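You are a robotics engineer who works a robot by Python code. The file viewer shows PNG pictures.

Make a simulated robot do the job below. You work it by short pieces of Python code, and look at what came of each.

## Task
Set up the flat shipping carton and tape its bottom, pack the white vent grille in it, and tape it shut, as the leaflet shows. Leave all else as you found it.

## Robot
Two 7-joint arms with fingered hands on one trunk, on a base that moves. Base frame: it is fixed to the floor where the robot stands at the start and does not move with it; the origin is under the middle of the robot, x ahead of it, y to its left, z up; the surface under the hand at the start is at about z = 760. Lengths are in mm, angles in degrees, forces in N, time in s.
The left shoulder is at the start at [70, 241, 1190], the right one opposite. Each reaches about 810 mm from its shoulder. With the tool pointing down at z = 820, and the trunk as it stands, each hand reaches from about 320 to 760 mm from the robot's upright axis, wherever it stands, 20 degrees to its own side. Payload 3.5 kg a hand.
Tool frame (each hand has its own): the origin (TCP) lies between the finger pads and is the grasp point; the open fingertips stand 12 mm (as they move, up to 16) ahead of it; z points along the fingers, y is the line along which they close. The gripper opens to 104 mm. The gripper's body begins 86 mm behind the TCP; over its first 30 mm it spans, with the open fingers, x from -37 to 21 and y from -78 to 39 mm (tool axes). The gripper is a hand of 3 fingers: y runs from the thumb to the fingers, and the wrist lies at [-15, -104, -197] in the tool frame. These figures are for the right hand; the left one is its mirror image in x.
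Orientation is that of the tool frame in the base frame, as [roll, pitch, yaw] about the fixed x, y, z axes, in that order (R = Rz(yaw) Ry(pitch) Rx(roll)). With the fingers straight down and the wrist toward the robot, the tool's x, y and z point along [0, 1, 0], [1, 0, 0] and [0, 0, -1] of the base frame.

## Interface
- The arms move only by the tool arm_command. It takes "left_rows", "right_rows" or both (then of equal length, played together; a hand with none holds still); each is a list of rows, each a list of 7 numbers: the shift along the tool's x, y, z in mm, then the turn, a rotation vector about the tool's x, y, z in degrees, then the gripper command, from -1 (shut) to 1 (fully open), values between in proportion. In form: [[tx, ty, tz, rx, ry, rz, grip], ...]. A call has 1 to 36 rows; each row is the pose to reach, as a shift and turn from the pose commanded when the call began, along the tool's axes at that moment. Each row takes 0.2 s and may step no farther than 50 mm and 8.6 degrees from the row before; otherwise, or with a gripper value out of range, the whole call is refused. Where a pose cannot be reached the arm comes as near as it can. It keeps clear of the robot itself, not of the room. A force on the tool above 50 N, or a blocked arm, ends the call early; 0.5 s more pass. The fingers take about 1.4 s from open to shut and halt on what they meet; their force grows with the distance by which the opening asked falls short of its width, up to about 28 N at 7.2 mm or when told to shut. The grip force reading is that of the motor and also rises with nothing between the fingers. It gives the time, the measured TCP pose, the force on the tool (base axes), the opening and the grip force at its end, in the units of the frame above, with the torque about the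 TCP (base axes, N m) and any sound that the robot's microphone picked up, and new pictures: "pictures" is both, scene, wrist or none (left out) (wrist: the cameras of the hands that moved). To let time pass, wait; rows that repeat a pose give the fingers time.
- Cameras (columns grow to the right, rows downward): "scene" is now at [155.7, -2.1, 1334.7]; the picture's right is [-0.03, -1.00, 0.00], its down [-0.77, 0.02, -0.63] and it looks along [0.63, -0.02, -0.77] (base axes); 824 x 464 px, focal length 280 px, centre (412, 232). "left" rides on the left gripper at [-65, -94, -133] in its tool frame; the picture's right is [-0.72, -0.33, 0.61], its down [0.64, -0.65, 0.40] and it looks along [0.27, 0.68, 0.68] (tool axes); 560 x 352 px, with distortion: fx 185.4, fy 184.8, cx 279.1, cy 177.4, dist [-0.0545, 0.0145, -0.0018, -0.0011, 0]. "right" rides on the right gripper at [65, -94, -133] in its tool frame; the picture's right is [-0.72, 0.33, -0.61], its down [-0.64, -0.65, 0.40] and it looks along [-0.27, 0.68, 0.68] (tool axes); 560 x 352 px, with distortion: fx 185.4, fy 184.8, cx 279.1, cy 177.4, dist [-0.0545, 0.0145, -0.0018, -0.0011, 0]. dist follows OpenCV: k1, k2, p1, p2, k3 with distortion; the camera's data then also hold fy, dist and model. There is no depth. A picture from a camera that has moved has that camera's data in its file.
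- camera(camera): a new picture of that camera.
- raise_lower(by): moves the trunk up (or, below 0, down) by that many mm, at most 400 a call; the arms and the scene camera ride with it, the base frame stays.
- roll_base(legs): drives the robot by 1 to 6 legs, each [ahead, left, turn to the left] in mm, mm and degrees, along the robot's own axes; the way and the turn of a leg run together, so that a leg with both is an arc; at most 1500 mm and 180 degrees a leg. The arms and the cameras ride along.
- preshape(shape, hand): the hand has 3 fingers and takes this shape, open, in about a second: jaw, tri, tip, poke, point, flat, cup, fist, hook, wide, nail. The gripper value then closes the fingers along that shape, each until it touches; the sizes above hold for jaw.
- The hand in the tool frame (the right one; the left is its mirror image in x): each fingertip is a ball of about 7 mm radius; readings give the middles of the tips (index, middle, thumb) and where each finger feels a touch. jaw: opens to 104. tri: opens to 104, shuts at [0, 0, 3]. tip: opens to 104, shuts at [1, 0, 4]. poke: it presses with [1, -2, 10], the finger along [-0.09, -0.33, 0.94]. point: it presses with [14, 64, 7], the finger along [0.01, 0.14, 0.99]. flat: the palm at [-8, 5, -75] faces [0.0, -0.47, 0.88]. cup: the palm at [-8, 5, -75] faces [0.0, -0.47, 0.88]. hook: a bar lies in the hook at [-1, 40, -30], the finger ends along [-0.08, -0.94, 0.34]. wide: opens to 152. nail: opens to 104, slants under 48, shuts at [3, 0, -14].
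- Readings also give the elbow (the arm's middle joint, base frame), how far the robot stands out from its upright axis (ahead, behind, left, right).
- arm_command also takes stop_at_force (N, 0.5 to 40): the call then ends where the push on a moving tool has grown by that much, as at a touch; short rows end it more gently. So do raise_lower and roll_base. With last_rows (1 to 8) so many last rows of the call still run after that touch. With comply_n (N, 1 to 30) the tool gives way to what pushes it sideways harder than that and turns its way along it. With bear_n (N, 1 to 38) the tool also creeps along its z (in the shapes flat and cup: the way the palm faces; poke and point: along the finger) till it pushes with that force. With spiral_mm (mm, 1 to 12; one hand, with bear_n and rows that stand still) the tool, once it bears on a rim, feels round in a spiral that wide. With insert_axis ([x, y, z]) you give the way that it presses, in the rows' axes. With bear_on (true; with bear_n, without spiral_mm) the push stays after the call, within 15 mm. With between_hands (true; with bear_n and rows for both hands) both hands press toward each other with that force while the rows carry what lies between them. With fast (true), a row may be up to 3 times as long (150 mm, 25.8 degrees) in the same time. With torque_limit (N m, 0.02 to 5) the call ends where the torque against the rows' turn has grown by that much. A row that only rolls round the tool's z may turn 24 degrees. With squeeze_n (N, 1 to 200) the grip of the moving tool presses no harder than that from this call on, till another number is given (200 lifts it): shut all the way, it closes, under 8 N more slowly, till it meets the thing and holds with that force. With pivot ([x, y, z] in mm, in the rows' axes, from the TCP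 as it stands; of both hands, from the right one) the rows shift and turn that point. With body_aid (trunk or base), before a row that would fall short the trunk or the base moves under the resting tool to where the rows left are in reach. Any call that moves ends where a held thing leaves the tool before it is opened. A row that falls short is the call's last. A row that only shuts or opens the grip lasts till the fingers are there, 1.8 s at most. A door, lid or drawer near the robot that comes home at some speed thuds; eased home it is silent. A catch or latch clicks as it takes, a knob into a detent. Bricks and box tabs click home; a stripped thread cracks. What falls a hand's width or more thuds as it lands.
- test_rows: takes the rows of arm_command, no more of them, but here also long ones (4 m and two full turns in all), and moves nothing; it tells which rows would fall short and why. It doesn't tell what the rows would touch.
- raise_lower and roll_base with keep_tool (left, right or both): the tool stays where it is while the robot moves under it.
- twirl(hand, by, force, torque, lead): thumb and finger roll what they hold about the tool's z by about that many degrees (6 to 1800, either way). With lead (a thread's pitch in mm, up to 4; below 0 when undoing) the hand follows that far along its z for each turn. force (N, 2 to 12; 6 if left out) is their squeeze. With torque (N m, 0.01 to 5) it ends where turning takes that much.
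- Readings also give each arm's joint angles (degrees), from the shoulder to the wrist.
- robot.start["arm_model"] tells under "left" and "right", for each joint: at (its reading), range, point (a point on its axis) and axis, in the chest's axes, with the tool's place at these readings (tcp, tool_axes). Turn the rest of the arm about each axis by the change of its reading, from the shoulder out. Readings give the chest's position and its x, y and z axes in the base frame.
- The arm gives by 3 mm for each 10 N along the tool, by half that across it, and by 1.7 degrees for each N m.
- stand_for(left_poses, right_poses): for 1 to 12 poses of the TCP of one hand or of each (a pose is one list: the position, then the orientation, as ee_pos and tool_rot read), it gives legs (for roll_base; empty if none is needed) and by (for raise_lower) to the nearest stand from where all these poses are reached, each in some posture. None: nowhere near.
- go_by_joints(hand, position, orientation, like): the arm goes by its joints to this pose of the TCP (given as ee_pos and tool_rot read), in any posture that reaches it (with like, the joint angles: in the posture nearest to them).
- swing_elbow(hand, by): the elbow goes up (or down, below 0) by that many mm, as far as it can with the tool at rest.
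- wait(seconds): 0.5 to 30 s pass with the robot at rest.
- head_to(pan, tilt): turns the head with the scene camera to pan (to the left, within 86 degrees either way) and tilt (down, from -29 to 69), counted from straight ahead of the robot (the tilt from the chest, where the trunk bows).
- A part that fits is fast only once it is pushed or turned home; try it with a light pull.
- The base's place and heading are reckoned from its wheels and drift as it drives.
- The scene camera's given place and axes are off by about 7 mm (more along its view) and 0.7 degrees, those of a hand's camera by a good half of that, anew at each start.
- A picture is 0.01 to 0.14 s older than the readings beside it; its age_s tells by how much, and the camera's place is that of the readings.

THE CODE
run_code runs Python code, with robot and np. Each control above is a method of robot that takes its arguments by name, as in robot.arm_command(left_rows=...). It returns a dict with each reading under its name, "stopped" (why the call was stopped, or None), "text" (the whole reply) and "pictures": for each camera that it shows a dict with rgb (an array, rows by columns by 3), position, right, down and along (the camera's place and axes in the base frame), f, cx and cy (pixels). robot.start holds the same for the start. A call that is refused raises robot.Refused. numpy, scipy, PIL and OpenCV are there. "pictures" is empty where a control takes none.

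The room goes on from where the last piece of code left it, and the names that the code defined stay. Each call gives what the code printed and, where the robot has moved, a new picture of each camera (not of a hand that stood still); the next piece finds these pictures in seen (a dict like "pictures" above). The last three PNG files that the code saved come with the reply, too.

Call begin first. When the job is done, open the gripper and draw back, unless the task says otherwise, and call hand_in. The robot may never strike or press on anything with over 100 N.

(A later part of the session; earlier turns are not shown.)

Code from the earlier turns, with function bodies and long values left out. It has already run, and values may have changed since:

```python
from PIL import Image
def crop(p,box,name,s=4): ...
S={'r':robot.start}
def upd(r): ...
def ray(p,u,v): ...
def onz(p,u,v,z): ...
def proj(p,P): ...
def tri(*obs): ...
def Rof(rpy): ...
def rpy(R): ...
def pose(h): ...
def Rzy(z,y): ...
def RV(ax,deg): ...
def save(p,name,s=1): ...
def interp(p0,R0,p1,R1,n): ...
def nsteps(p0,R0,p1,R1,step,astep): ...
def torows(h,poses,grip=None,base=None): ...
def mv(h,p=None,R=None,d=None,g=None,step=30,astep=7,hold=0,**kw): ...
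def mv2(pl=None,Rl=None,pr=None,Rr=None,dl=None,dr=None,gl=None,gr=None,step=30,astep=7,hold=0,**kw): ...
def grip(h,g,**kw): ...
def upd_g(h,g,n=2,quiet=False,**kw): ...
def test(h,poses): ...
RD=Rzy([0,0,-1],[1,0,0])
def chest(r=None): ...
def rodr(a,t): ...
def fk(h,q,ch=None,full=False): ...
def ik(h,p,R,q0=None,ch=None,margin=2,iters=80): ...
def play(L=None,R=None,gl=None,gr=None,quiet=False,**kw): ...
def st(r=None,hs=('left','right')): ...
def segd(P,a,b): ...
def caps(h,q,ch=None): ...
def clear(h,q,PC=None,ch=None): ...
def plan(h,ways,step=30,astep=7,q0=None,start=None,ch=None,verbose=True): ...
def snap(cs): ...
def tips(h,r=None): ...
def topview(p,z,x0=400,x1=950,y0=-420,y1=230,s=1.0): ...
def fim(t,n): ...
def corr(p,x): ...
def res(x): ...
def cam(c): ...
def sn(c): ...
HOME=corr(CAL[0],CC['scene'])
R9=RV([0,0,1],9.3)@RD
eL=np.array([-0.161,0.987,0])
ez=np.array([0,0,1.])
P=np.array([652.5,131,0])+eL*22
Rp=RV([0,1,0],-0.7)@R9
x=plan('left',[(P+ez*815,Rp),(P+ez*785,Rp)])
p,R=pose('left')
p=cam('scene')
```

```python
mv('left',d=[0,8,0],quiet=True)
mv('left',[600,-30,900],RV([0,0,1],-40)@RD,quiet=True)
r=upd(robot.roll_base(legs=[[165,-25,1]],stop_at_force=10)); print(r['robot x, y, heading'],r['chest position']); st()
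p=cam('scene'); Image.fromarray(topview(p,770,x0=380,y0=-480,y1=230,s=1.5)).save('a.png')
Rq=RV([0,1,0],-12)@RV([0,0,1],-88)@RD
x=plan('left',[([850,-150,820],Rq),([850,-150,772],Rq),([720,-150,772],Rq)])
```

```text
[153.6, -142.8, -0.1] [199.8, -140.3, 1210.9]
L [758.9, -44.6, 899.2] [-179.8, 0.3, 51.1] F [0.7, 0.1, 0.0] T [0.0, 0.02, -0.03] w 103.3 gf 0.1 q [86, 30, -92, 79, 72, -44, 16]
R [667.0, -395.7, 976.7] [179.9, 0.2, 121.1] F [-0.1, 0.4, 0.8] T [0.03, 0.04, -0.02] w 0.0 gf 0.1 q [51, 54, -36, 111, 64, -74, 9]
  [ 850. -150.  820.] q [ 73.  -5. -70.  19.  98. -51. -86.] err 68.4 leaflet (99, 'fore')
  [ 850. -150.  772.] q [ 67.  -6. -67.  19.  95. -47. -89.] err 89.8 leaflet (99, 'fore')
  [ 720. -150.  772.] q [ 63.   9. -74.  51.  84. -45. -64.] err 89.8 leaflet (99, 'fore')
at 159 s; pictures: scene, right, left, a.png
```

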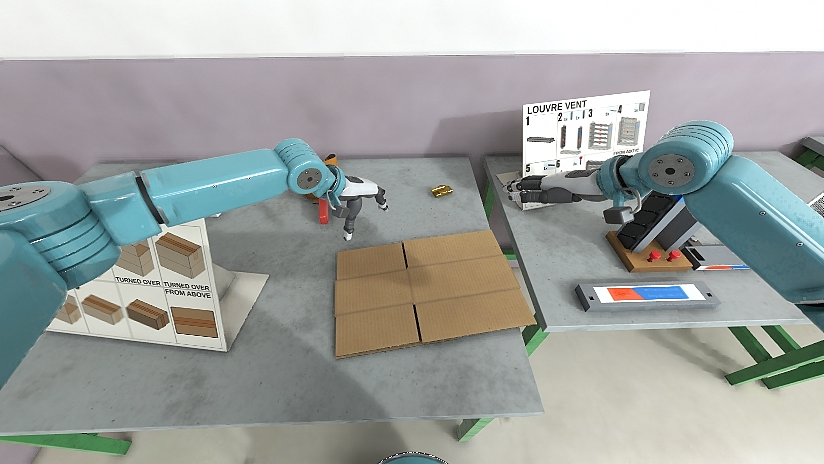

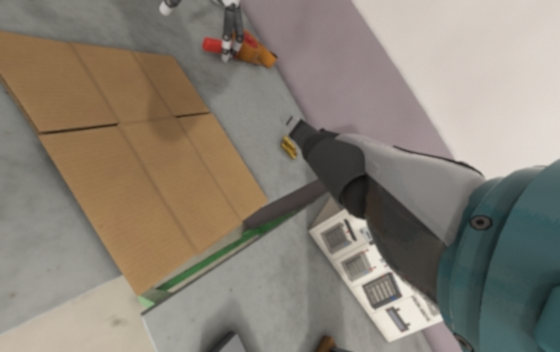

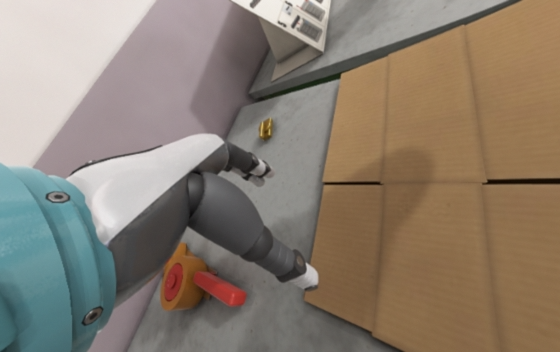

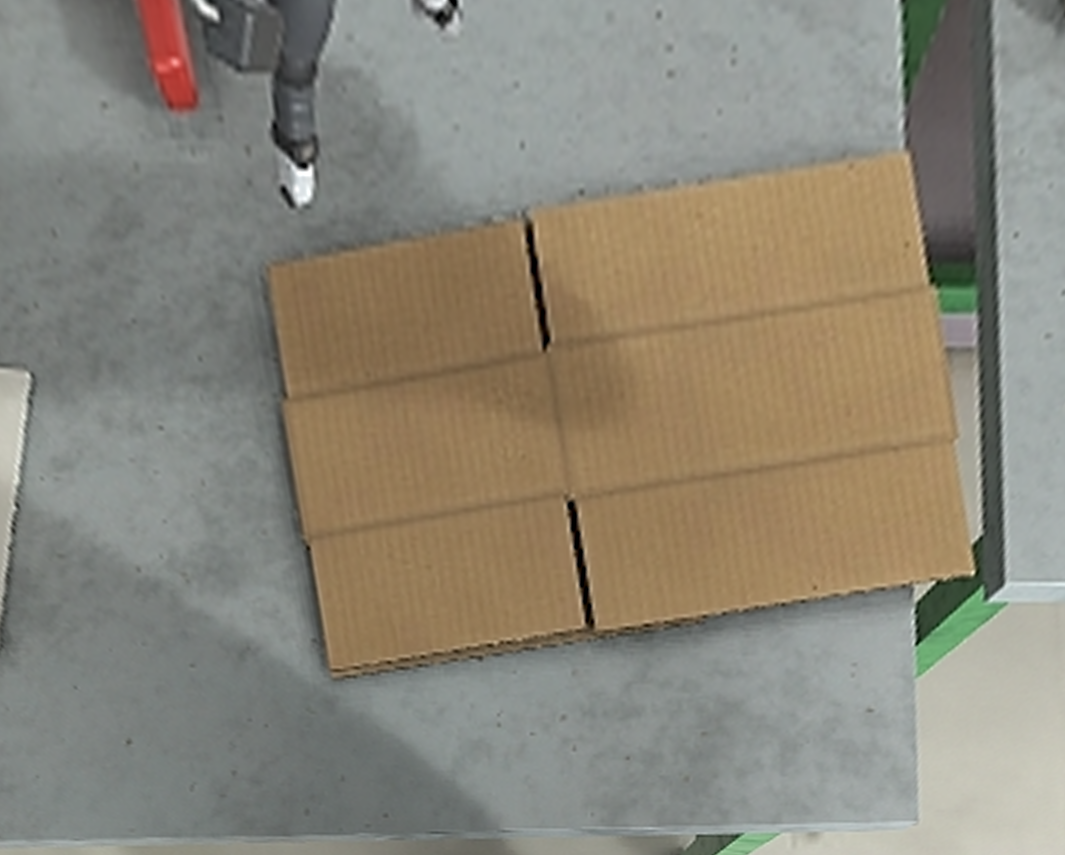

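```python
def at(h,R,P,loc):
    return np.array(P,float)-R@np.array(loc,float)
Rq=RV([0,0,1],4)@RV([0,1,0],8)@RD
loc=[2.5,59,4]
P1=at('left',Rq,[836,-150,800],loc);P2=at('left',Rq,[836,-150,768.5],loc);P3=at('left',Rq,[715,-150,768.5],loc)
x=plan('left',[(P1,Rq),(P2,Rq),(P3,Rq)])
r=upd(robot.raise_lower(by=-70)); st()
x=plan('left',[(P1,Rq),(P2,Rq),(P3,Rq)])
```

```text
[ 778. -157.  812.] q [ 77.  -9. -94.  34.  54. -56.  61.] err 0.1 leaflet (108, 'fore')
  [ 778. -157.  781.] q [ 73. -18. -93.  14.  56. -48.  52.] err 0.3 leaflet (108, 'fore')
  [ 657. -157.  781.] q [  75.    6. -102.   78.   39.  -70.   92.] err 0.3 leaflet (108, 'fore')
L [758.6, -43.9, 830.6] [-179.9, 0.4, 51.2] F [-0.5, 0.6, -0.1] T [-0.02, -0.02, 0.0] w 103.3 gf 0.2 q [68, 29, -60, 86, 55, -63, 10]
R [666.5, -396.6, 908.3] [179.7, 0.0, 121.1] F [0.0, 0.1, -0.6] T [0.04, 0.01, 0.01] w 0.0 gf 0.2 q [48, 55, -30, 117, 63, -77, 11]
  [ 778. -157.  812.] q [ 73.  -2. -64.  59.  28. -81.  57.] err 0.0 leaflet (68, 'fore')
  [ 778. -157.  781.] q [ 71.  -3. -65.  55.  27. -76.  58.] err 0.0 leaflet (68, 'fore')
  [ 657. -157.  781.] q [ 60.   7. -69.  92.  21. -95.  73.] err 0.0 leaflet (68, 'fore')
at 161 s; pictures: scene, right, left
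```

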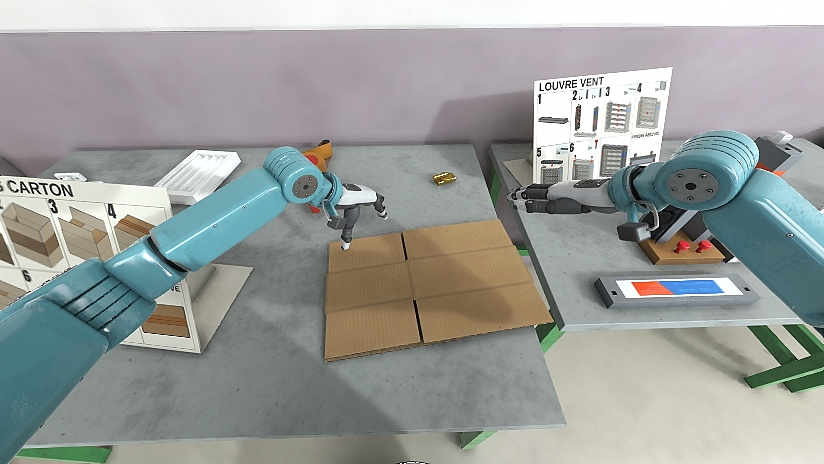

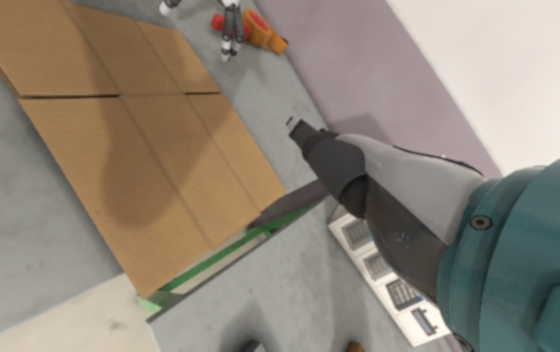

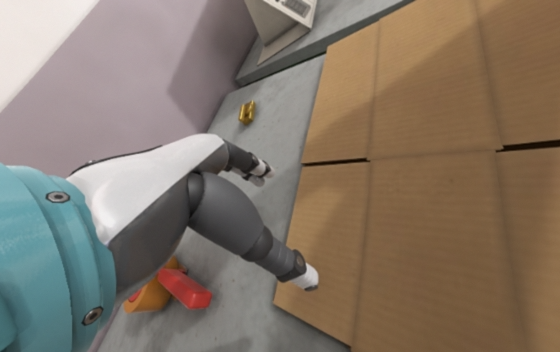

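```python
P1=at('left',Rq,[840,-195,800],loc);P2=at('left',Rq,[840,-195,769],loc);P3=at('left',Rq,[772,-195,769],loc)
play(L=plan('left',[(P1,Rq)],verbose=False),quiet=True)
mv('left',P2,Rq,step=5,stop_at_force=3); print(tips('left'))
mv('left',d=P3-P2,step=6,stop_at_force=6); print(tips('left'))
p=cam('scene'); Image.fromarray(topview(p,770,x0=380,y0=-480,y1=230,s=1.5)).save('a.png')
```

```text
L [781.1, -200.7, 780.1] [-172.1, 0.1, 94.1] F [-1.0, -0.2, 1.8] T [0.05, -0.05, -0.02] w 102.7 gf 0.0 q [79, -12, -79, 40, 39, -68, 62]
   left_touch : [None, [9.5, 60.4, 12.2], None]
[[ 837.46 -202.69  768.8 ]
 [ 837.3  -185.36  768.52]
 [ 721.7  -205.35  786.55]]
L [713.9, -201.0, 780.3] [-172.1, 0.2, 94.1] F [0.1, 0.5, -0.2] T [-0.03, 0.01, -0.01] w 101.1 gf 0.1 q [79, -2, -88, 69, 40, -78, 80]
[[ 772.04 -201.88  769.96]
 [ 771.06 -186.22  768.06]
 [ 654.5  -205.64  786.75]]
at 168 s; pictures: scene, left, a.png
```

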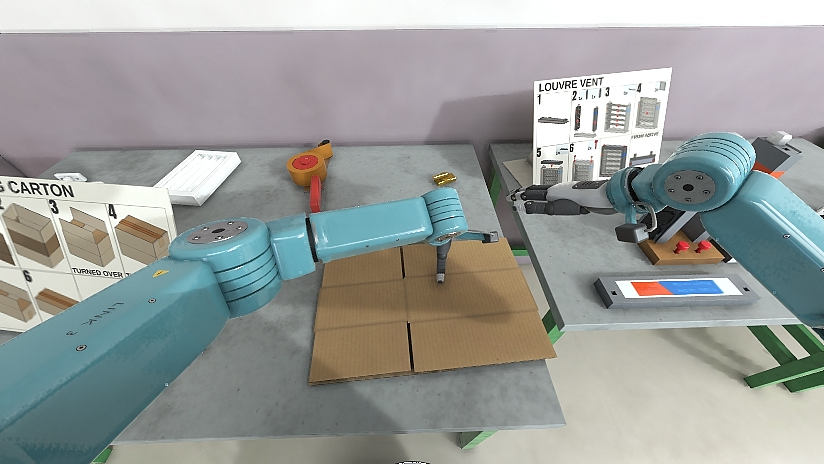

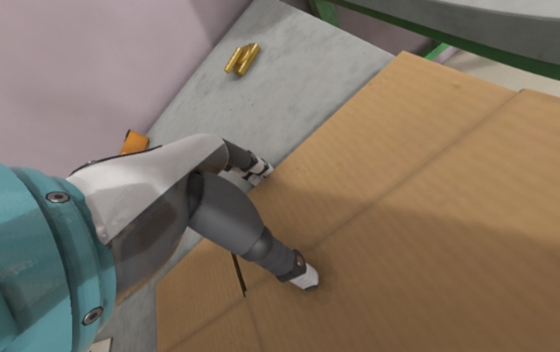

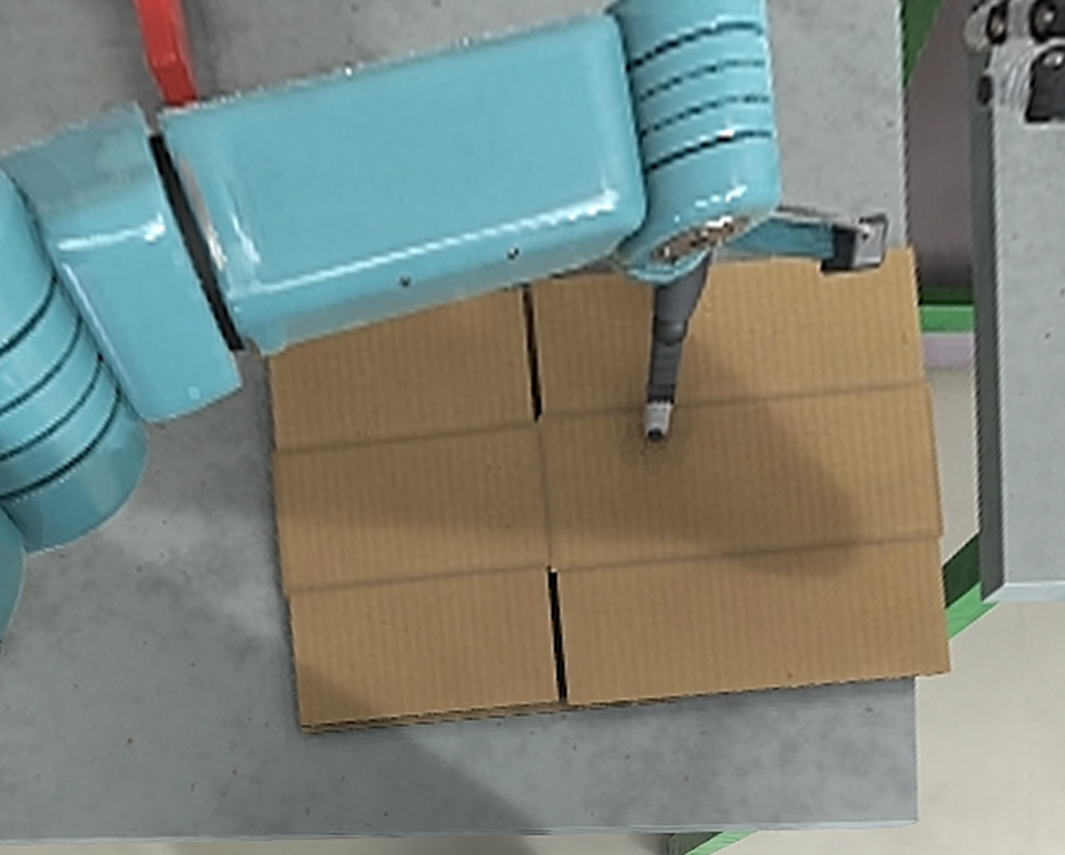

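```python
mv('left',d=[-48,0,0],step=6,stop_at_force=6,quiet=True)
mv('left',d=[8,0,0],quiet=True)
mv('left',d=[0,0,60],quiet=True)
mv('left',[690,60,900],RD)
p=cam('scene'); Image.fromarray(topview(p,770,x0=380,y0=-480,y1=230,s=1.5)).save('a.png')
```

```text
L [690.8, 56.7, 903.3] [-179.8, 0.2, 89.9] F [-0.4, 0.2, 0.7] T [-0.01, -0.01, 0.02] w 101.1 gf 0.1 q [84, 51, -77, 119, 47, -80, 68]
at 174 s; pictures: scene, left, a.png
```

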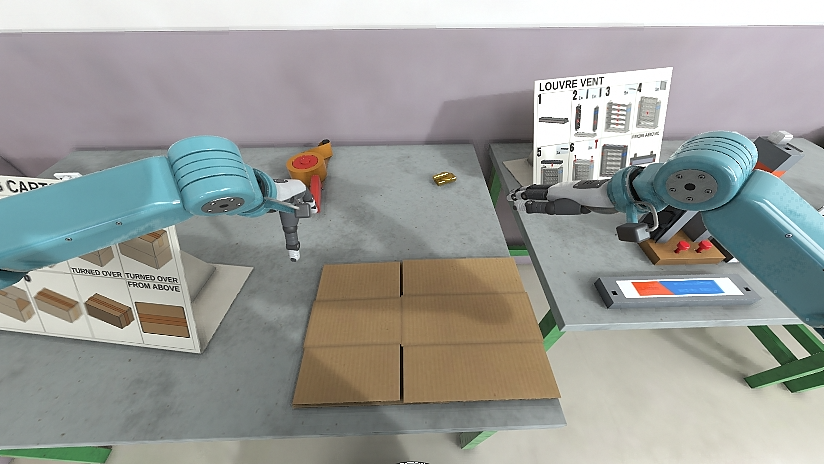

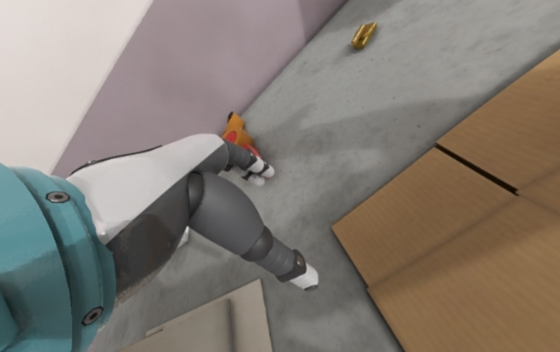

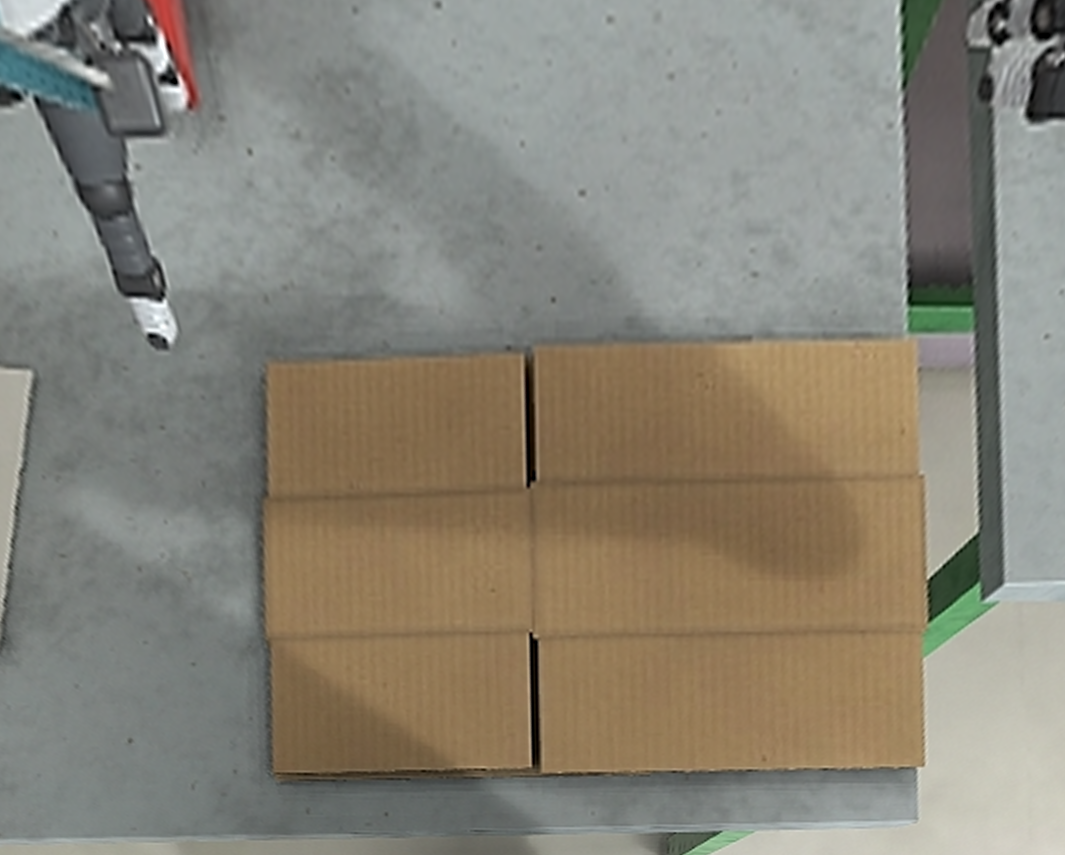

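```python
def U(v): v=np.array(v,float);return v/np.linalg.norm(v)
def Rflat(f,n):
    f=U(f);n=np.array(n,float);n=U(n-f*(n@f));return Rzy(.47*f+.883*n,.883*f-.47*n)
r=upd(robot.raise_lower(by=60))
r=upd(robot.roll_base(legs=[[-115,-10,0]])); print(r['robot x, y, heading'],r['chest position'])
upd(robot.preshape(shape='flat',hand='left'))
def side(h,lean,pitch):
    s=1 if h=='left' else -1
    M=RV([1,0,0],-s*lean)@RV([0,1,0],-pitch)
    return Rflat(M@np.array([0,0,-1.]),M@np.array([0,-s,0.]))
MID={'left':np.array([11.2,101,-14.3]),'right':np.array([-11.9,100.5,-15.2])}
RL=side('left',15,20);RR=side('right',15,20)
PL=at('left',RL,[572,75,830],MID['left']);PR=at('right',RR,[578,-405,830],MID['right'])
xl=plan('left',[(PL,RL),(PL-[0,0,62],RL)]);xr=plan('right',[(PR,RR),(PR-[0,0,62],RR)])
```

```text
[44.8, -150.1, -0.4] [90.6, -149.4, 1199.7]
  [554.  38. 924.] q [ 26.  38. -12. 103.  73. -78. 109.] err 0.0 leaflet (90, 'palm')
  [554.  38. 862.] q [ 23.  35. -14.  95.  71. -72. 101.] err 0.0 leaflet (71, 'wr')
  [ 561. -367.  924.] q [ 28.  39. -10.  98.  76. -79. 104.] err 0.3 leaflet (571, 'thumb')
  [ 561. -367.  862.] q [ 24.  36. -12.  90.  74. -73.  96.] err 0.3 leaflet (571, 'thumb')
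at 178 s; pictures: scene, right, left
```

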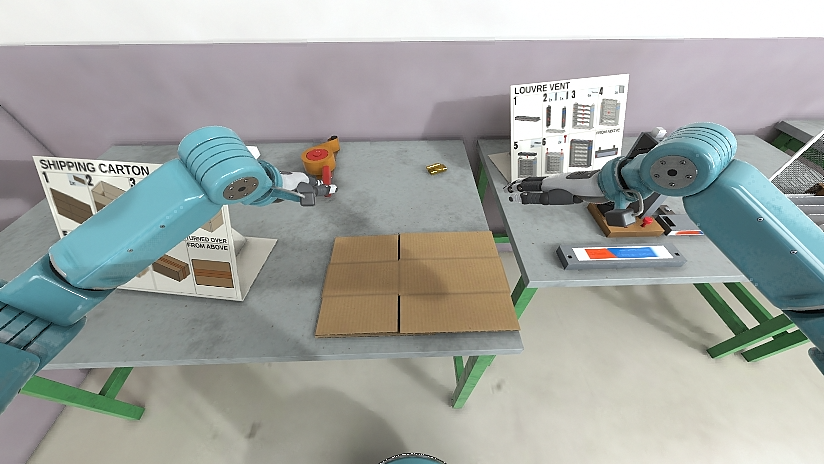

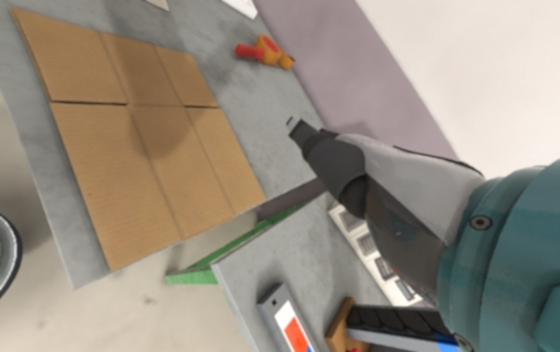

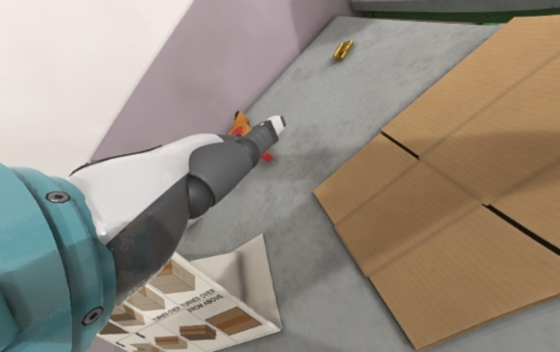

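```python
pS=sn('scene');pR0=sn('right');pL0=sn('left')
mv2(PL+[0,-20,60],RL,PR+[0,0,60],RR,quiet=True)
mv2(PL,RL,PR,RR)
print(tips('left'),tips('right'))
p=cam('scene'); crop(p,(250,150,600,370),'a.png',4)
print(tri((pS,519.5,330),(pR0,111,272)),tri((pS,491,231),(pR0,267,199)),tri((pS,316,335),(pL0,418,349)),tri((pS,399,295),(pL0,483,204),(pR0,128,104)))
```

```text
L [554.6, 37.2, 926.0] [-101.8, 19.0, -174.4] F [-0.1, -0.3, -0.1] T [0.02, 0.04, 0.0] w 0.0 gf 0.1 q [26, 34, -9, 103, 71, -81, 109]
R [562.3, -367.6, 924.2] [-102.1, -19.3, -5.4] F [0.0, -0.1, -1.0] T [-0.01, 0.0, 0.06] w 0.0 gf 0.0 q [28, 39, -10, 98, 76, -79, 104]
[[590.82  80.9  846.71]
 [574.02  79.44 828.09]
 [601.72  99.84 895.53]] [[ 596.87 -415.69  844.16]
 [ 580.91 -410.    826.63]
 [ 609.85 -430.31  895.  ]]
(array([ 439.5, -383.2,  770.5]), [1.1, 1.1]) (array([ 723.3, -378.4,  772.6]), [0.5, 0.5]) (array([435.7,  48.4, 767. ]), [1.1, 1.1]) (array([ 527.7, -124.5,  769.4]), [1.2, 0.7, 0.7])
at 184 s; pictures: scene, right, left, a.png
```

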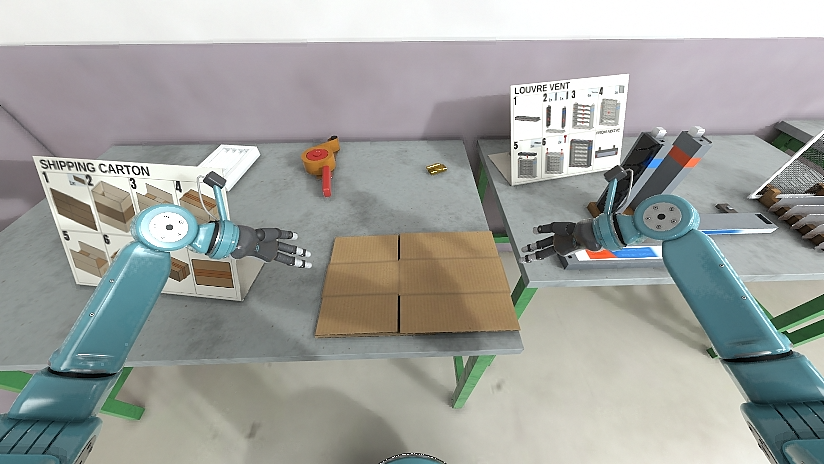

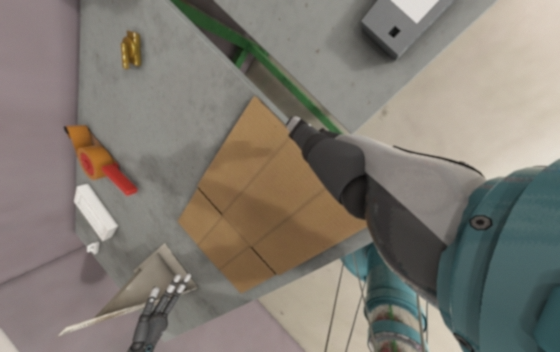

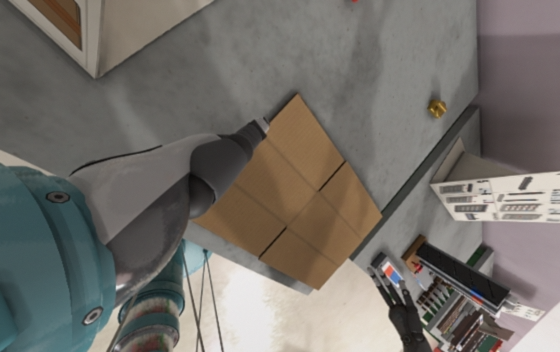

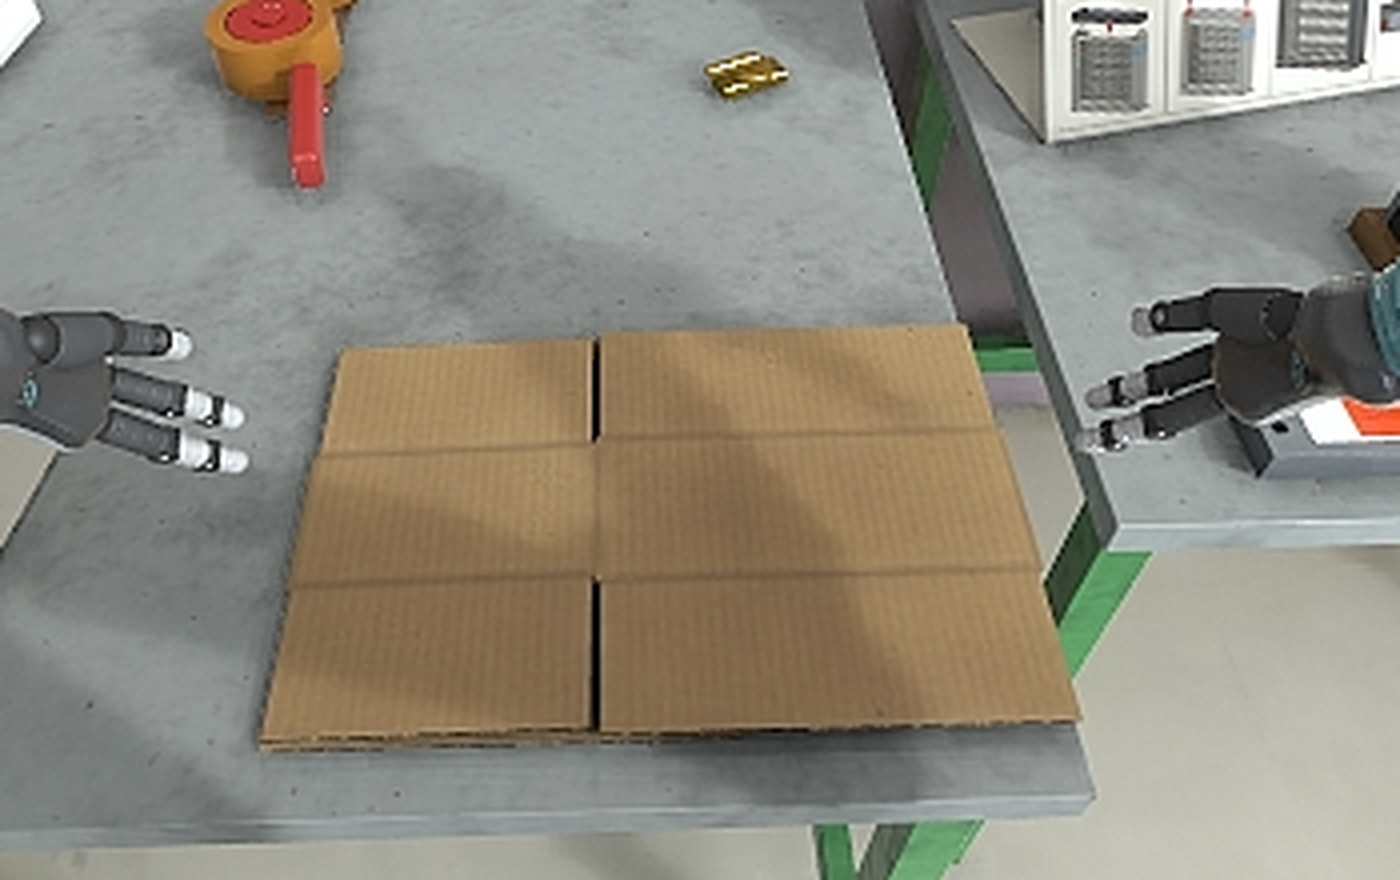

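```python
def tipto(h,P,R=None,k=1):
    R=pose(h)[1] if R is None else R
    return np.array(P,float)-R@np.array(S['r'][h+'_fingertips'][k])
mv2(tipto('left',[574,68,782],RL),RL,tipto('right',[581,-415,782],RR),RR,step=15,quiet=True)
mv('left',d=[0,0,-20],step=3,stop_at_force=2); print(tips('left'))
mv('right',tipto('right',[581,-413,758],RR),RR,step=5,stop_at_force=3); print(tips('right'))
```

```text
OFF left [2.6 2.2 6.4] 0.4
STOPPED: stopped in row 7 (left hand): the force on the tool changed by as much as was asked; the commanded pose now lies on the row's line, as far along as the tool got
L [555.0, 24.5, 865.5] [-102.4, 19.8, -174.7] F [0.4, -1.3, 1.0] T [-0.02, -0.03, -0.02] w 0.0 gf 0.0 q [22, 31, -12, 98, 67, -74, 102]
   left_touch : [None, [14.9, 114.0, -18.2], None]
   stopped in row 7 (left hand) : the force on the tool changed by as much as was asked; the commanded pose now lies on the row's line, as far along as the tool got
[[591.84  70.02 787.94]
 [575.74  67.14 769.45]
 [602.62  87.39 836.35]]
R [562.2, -369.1, 855.5] [-102.0, -19.3, -5.5] F [-0.1, 0.3, 0.5] T [-0.01, 0.01, 0.01] w 0.0 gf 0.1 q [24, 36, -12, 89, 74, -73, 95]
   left_touch : [None, [14.9, 114.2, -19.7], None]
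[[ 596.73 -417.1   775.39]
 [ 580.77 -411.36  757.86]
 [ 609.68 -431.81  826.21]]
at 189 s; pictures: scene, right, left
```

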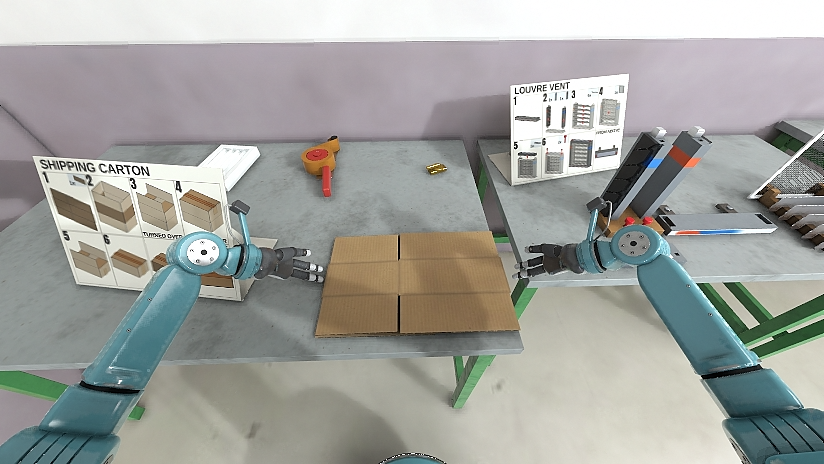

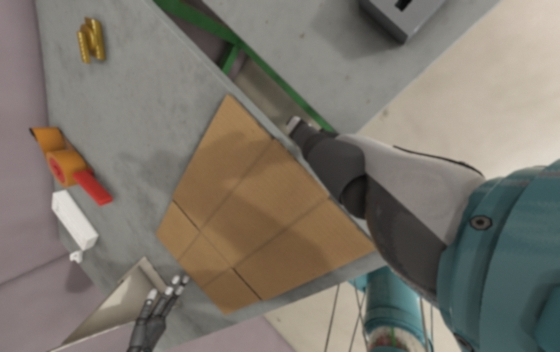

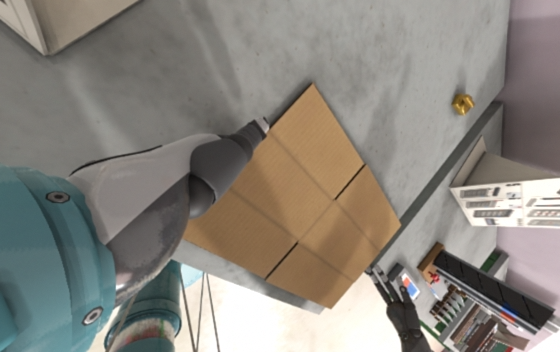

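```python
mv('left',d=[0,-17,0.7],step=3,stop_at_force=4); print(tips('left'))
r=mv('right',d=[0,16,0],step=2,stop_at_force=4); print(tips('right'),tips('left'))
r=upd(robot.wait(seconds=0.6)); st(r); print(r['left_fingertips'],r['right_fingertips'])
p=cam('scene'); crop(p,(270,180,570,370),'a.png',4)
```

```text
STOPPED: stopped in row 6 (left hand): the force on the tool changed by as much as was asked; the commanded pose now lies on the row's line, as far along as the tool got
L [555.7, 11.0, 867.3] [-102.5, 19.9, -174.7] F [-0.3, -0.3, 2.7] T [0.16, -0.04, 0.02] w 0.0 gf 0.1 q [22, 30, -13, 98, 65, -74, 104]
   left_touch : [None, [14.2, 116.4, -23.6], None]
   stopped in row 6 (left hand) : the force on the tool changed by as much as was asked; the commanded pose now lies on the row's line, as far along as the tool got
[[591.69  54.24 789.89]
 [575.93  61.51 770.27]
 [603.33  73.97 838.33]]
R [563.8, -352.1, 856.8] [-102.1, -19.3, -5.5] F [0.6, 0.0, -0.7] T [0.02, 0.03, 0.02] w 0.0 gf 0.0 q [24, 34, -14, 91, 72, -72, 97]
   left_touch : [None, [15.2, 113.1, -17.5], None]
[[ 598.29 -400.25  776.76]
 [ 582.33 -394.53  759.23]
 [ 611.24 -414.89  827.6 ]] [[590.49  56.92 788.32]
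 [574.36  56.84 767.41]
 [602.28  75.96 836.14]]
L [554.7, 13.0, 865.3] [-102.5, 19.7, -174.8] F [-0.3, 0.4, 1.4] T [0.06, -0.05, 0.0] w 0.0 gf 0.0 q [22, 30, -13, 98, 65, -74, 104]
R [563.8, -352.1, 856.7] [-102.1, -19.3, -5.4] F [0.4, 0.1, -0.3] T [0.05, -0.05, -0.02] w 0.0 gf 0.1 q [24, 34, -14, 91, 72, -72, 97]
   left_mean force : [-0.27, 0.05, 1.88]
   left_touch : [None, [13.4, 109.7, -16.2], None]
   right_mean force : [0.01, -0.09, -0.06]
[[-10.6, 93.6, -21.3], [10.8, 106.5, -18.2], [-40.2, 56.9, -47.1]] [[10.3, 95.8, -25.1], [-11.0, 105.8, -18.7], [40.6, 56.3, -47.2]]
at 194 s; pictures: scene, right, left, a.png
```

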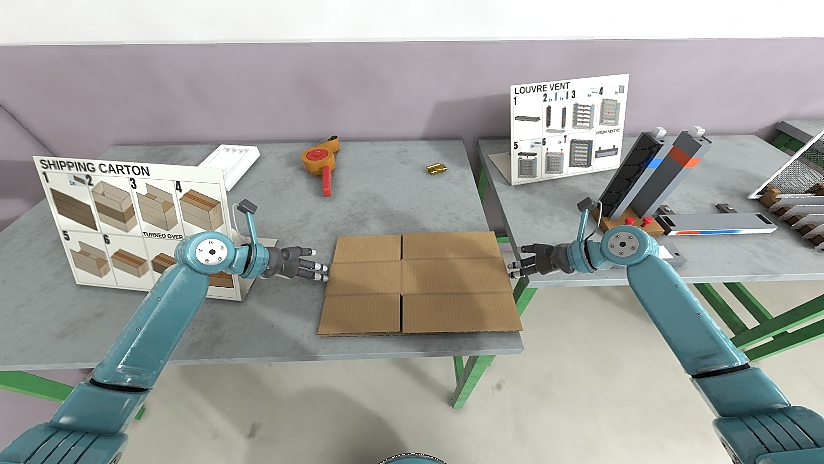

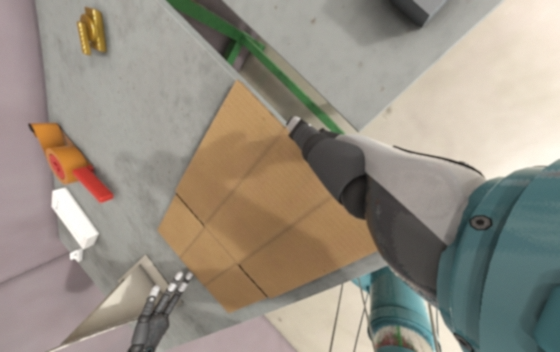

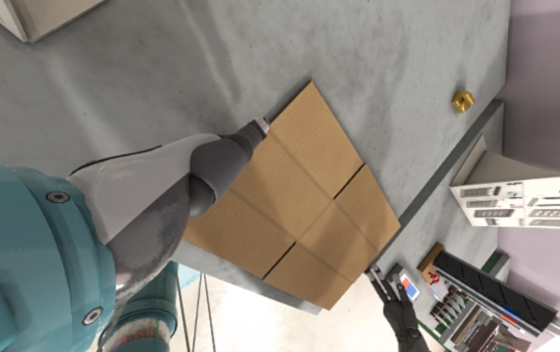

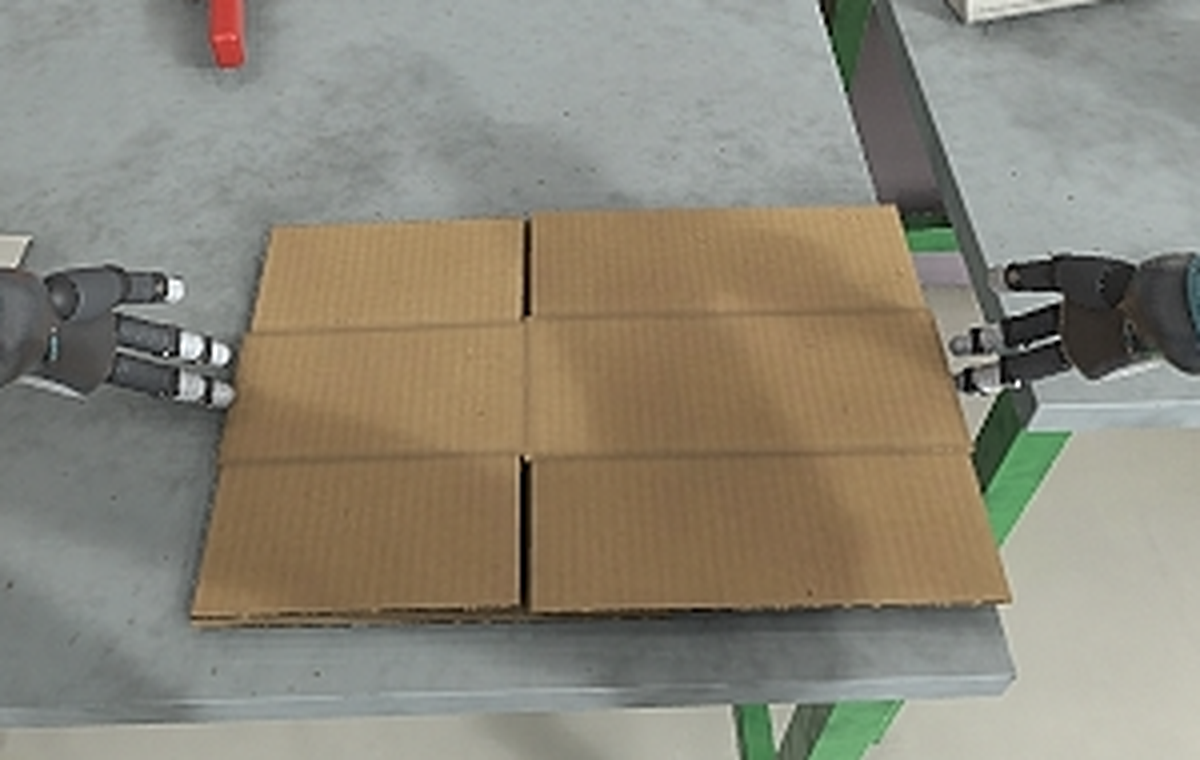

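```python
def feel():
    r=upd(robot.wait(seconds=0.5))
    print('  L',np.array(r['left_ee_pos']),'F',r['left_mean force'],'touch',r.get('left_touch'),'mid',tips('left')[1].round(1),'| R',np.array(r['right_ee_pos']),'F',r['right_mean force'],'touch',r.get('right_touch'),'mid',tips('right')[1].round(1))
    return r
for k in range(3):
    mv('right',d=[0,5,1],step=2.5,quiet=True); r=feel()
    if r['right_mean force'][1]<-3.5: break
print(tips('left'),tips('right'))
```

```text
L [554.9  13.2 865.1] F [-0.31, 0.06, 0.84] touch [None, [14.9, 114.0, -18.7], None] mid [574.4  57.6 767.8] | R [ 562.7 -350.1  856.8] F [-0.25, -0.23, -0.99] touch [None, [-10.3, 98.8, -17.7], None] mid [ 581.1 -392.1  758.8]
  L [553.9  13.2 867.1] F [0.19, 0.87, 2.95] touch [None, [12.2, 112.3, -18.3], None] mid [574.3  59.4 769.2] | R [ 562.8 -344.   859. ] F [-0.14, -2.2, -0.35] touch [None, [-9.8, 100.0, -18.6], None] mid [ 581.8 -388.8  760.8]
  L [555.9  14.2 865.9] F [0.24, 2.97, 3.37] touch [None, [13.0, 110.3, -17.2], None] mid [576.1  59.5 768.4] | R [ 562.9 -341.7  860.2] F [-0.45, -4.71, 0.99] touch [[9.9, 98.5, -19.2], [-11.0, 104.6, -18.4], None] mid [ 581.1 -387.9  762.6]
[[591.73  59.42 787.99]
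 [576.09  59.54 768.35]
 [603.64  77.21 837.23]] [[ 599.18 -391.09  781.32]
 [ 581.09 -387.93  762.62]
 [ 610.18 -405.09  832.05]]
at 199 s; pictures: scene, right
```

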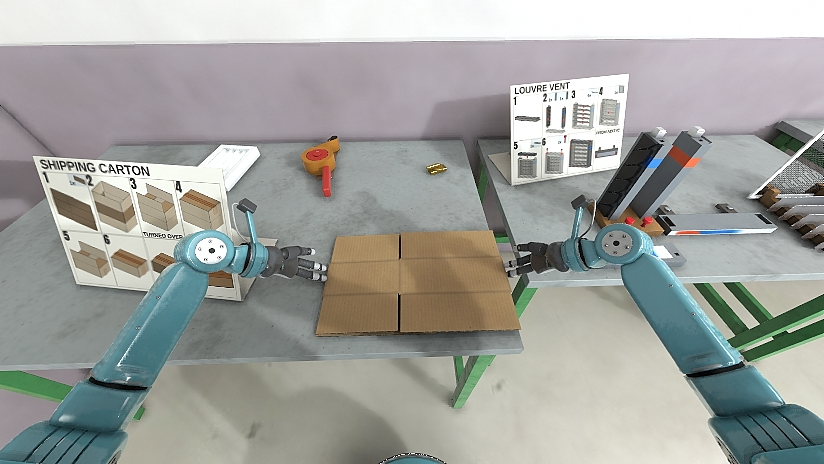

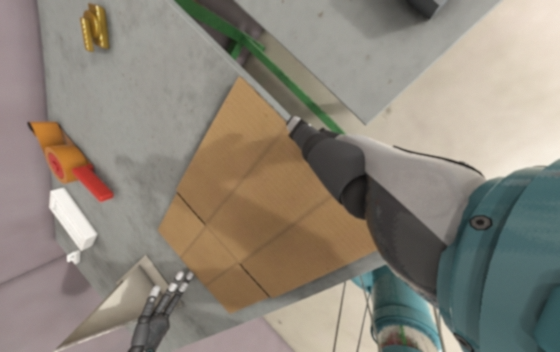

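```python
mv('right',d=[0,2,10],step=2.5,quiet=True); r=feel()
mv('right',d=[0,3.5,15],step=3,quiet=True); r=feel()
p=cam('scene'); crop(p,(270,180,570,370),'a.png',4)
```

```text
L [555.9  14.6 865.7] F [-0.23, 4.05, 3.44] touch [None, [11.5, 108.8, -15.8], None] mid [575.7  60.1 768.9] | R [ 562.7 -340.7  869.1] F [0.16, -5.13, -0.81] touch [[10.2, 96.5, -19.3], [-10.3, 97.9, -21.5], None] mid [ 581.7 -385.5  772.4]
  L [557.   15.1 866.1] F [-0.16, 4.83, 3.38] touch [None, [12.6, 108.5, -16.3], None] mid [576.7  60.3 769.4] | R [ 562.8 -337.   883.5] F [-0.24, -5.78, -0.42] touch [[11.4, 97.7, -18.9], [-11.3, 98.3, -22.1], None] mid [ 581.7 -382.   786.8]
at 203 s; pictures: scene, right, a.png
```

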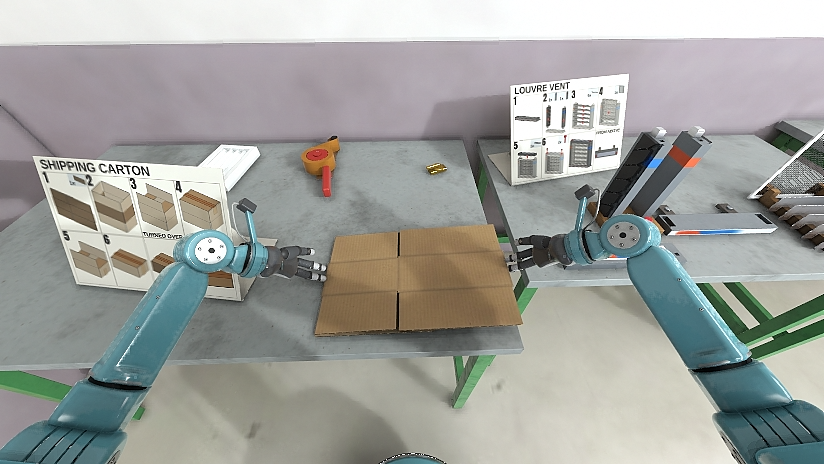

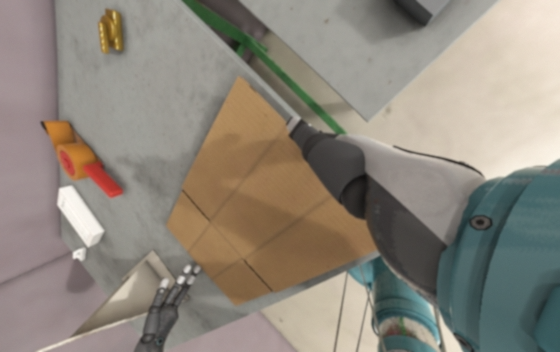

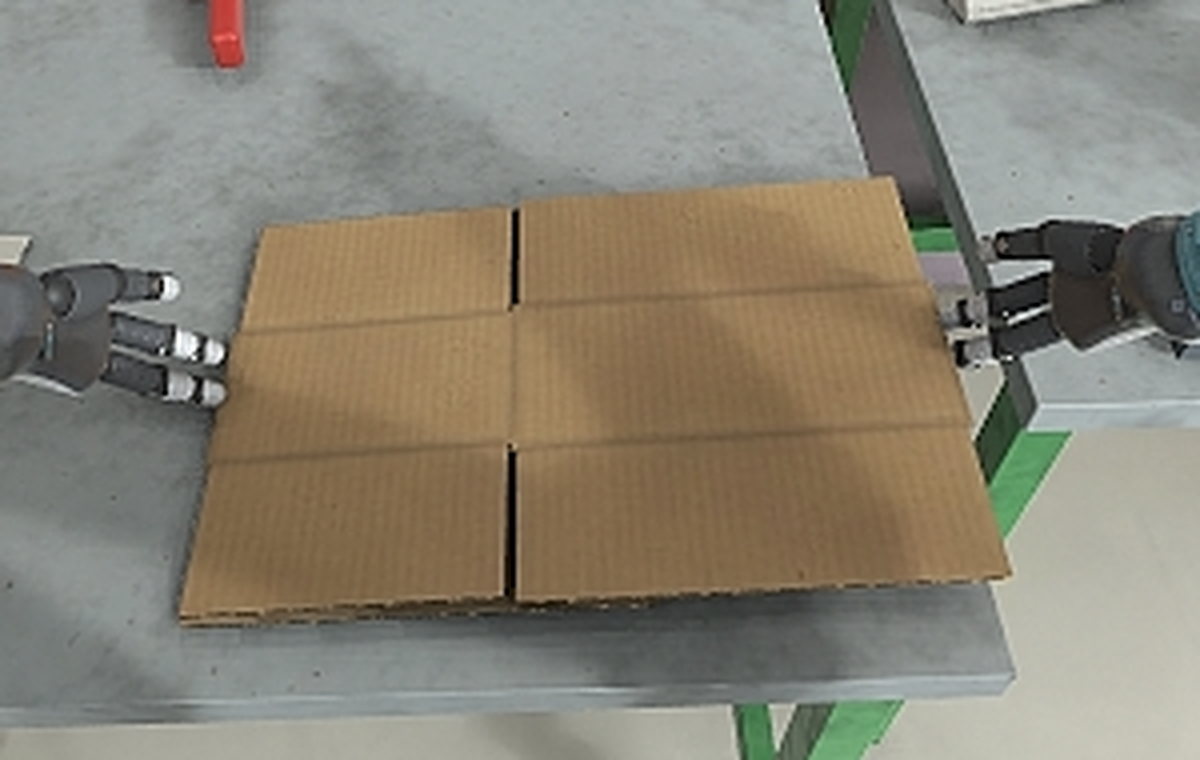

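```python
mv('right',d=[0,3,15],step=3,quiet=True); r=feel()
for k in range(5):
    mv('right',d=[0,4,0],step=2,quiet=True); r=feel()
    if r['right_mean force'][1]<-13 or r['right_mean force'][1]>-4: break
p=cam('scene'); crop(p,(270,180,570,370),'a.png',4)
```

```text
L [556.9  15.3 866.2] F [-0.45, 5.11, 3.77] touch [None, [11.2, 108.4, -16.9], None] mid [576.5  60.6 769.5] | R [ 563.9 -334.   900.1] F [-0.02, -6.31, -0.15] touch [[10.9, 95.9, -20.1], [-9.7, 94.7, -22.8], None] mid [ 582.8 -378.5  804.4]
  L [554.9  16.4 865.7] F [-0.12, 6.71, 3.67] touch [None, [12.5, 107.4, -16.3], None] mid [574.   62.9 768.2] | R [ 563.6 -330.8  900.5] F [0.28, -7.65, 0.28] touch [[11.1, 94.7, -19.8], [-10.1, 94.9, -23.3], None] mid [ 582.5 -375.5  803.3]
  L [554.9  16.7 865.7] F [-0.3, 6.68, 3.89] touch [None, [12.2, 108.8, -15.1], None] mid [573.8  62.9 769.6] | R [ 564.9 -326.3  900.1] F [0.06, -7.78, 0.8] touch [[11.0, 96.1, -21.2], [-10.0, 93.5, -24.3], None] mid [ 583.8 -371.2  803. ]
  L [556.   16.9 865.9] F [0.03, 7.06, 2.41] touch [None, [12.4, 107.0, -15.6], None] mid [575.1  63.3 769.9] | R [ 566.  -325.6  900. ] F [0.61, -9.75, 1.38] touch [[11.4, 94.4, -21.2], [-10.6, 93.7, -25.1], None] mid [ 584.8 -370.9  803.1]
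  L [556.7  17.4 866.6] F [-0.89, 7.91, 5.37] touch [None, [11.7, 108.7, -16.4], None] mid [575.7  65.4 770. ] | R [ 564.3 -322.6  899.5] F [0.56, -11.28, 2.53] touch [[10.9, 96.6, -20.6], [-9.9, 94.4, -24.9], None] mid [ 583.2 -370.8  803.4]
  L [555.4  17.3 868. ] F [-0.87, 9.13, 5.54] touch [None, [12.5, 108.6, -16.1], None] mid [575.2  65.1 771.2] | R [ 563.2 -319.3  901.1] F [0.53, -12.35, 2.9] touch [[11.4, 94.8, -22.0], [-9.9, 93.7, -26.4], None] mid [ 581.6 -367.9  804.9]
at 213 s; pictures: scene, right, a.png
```

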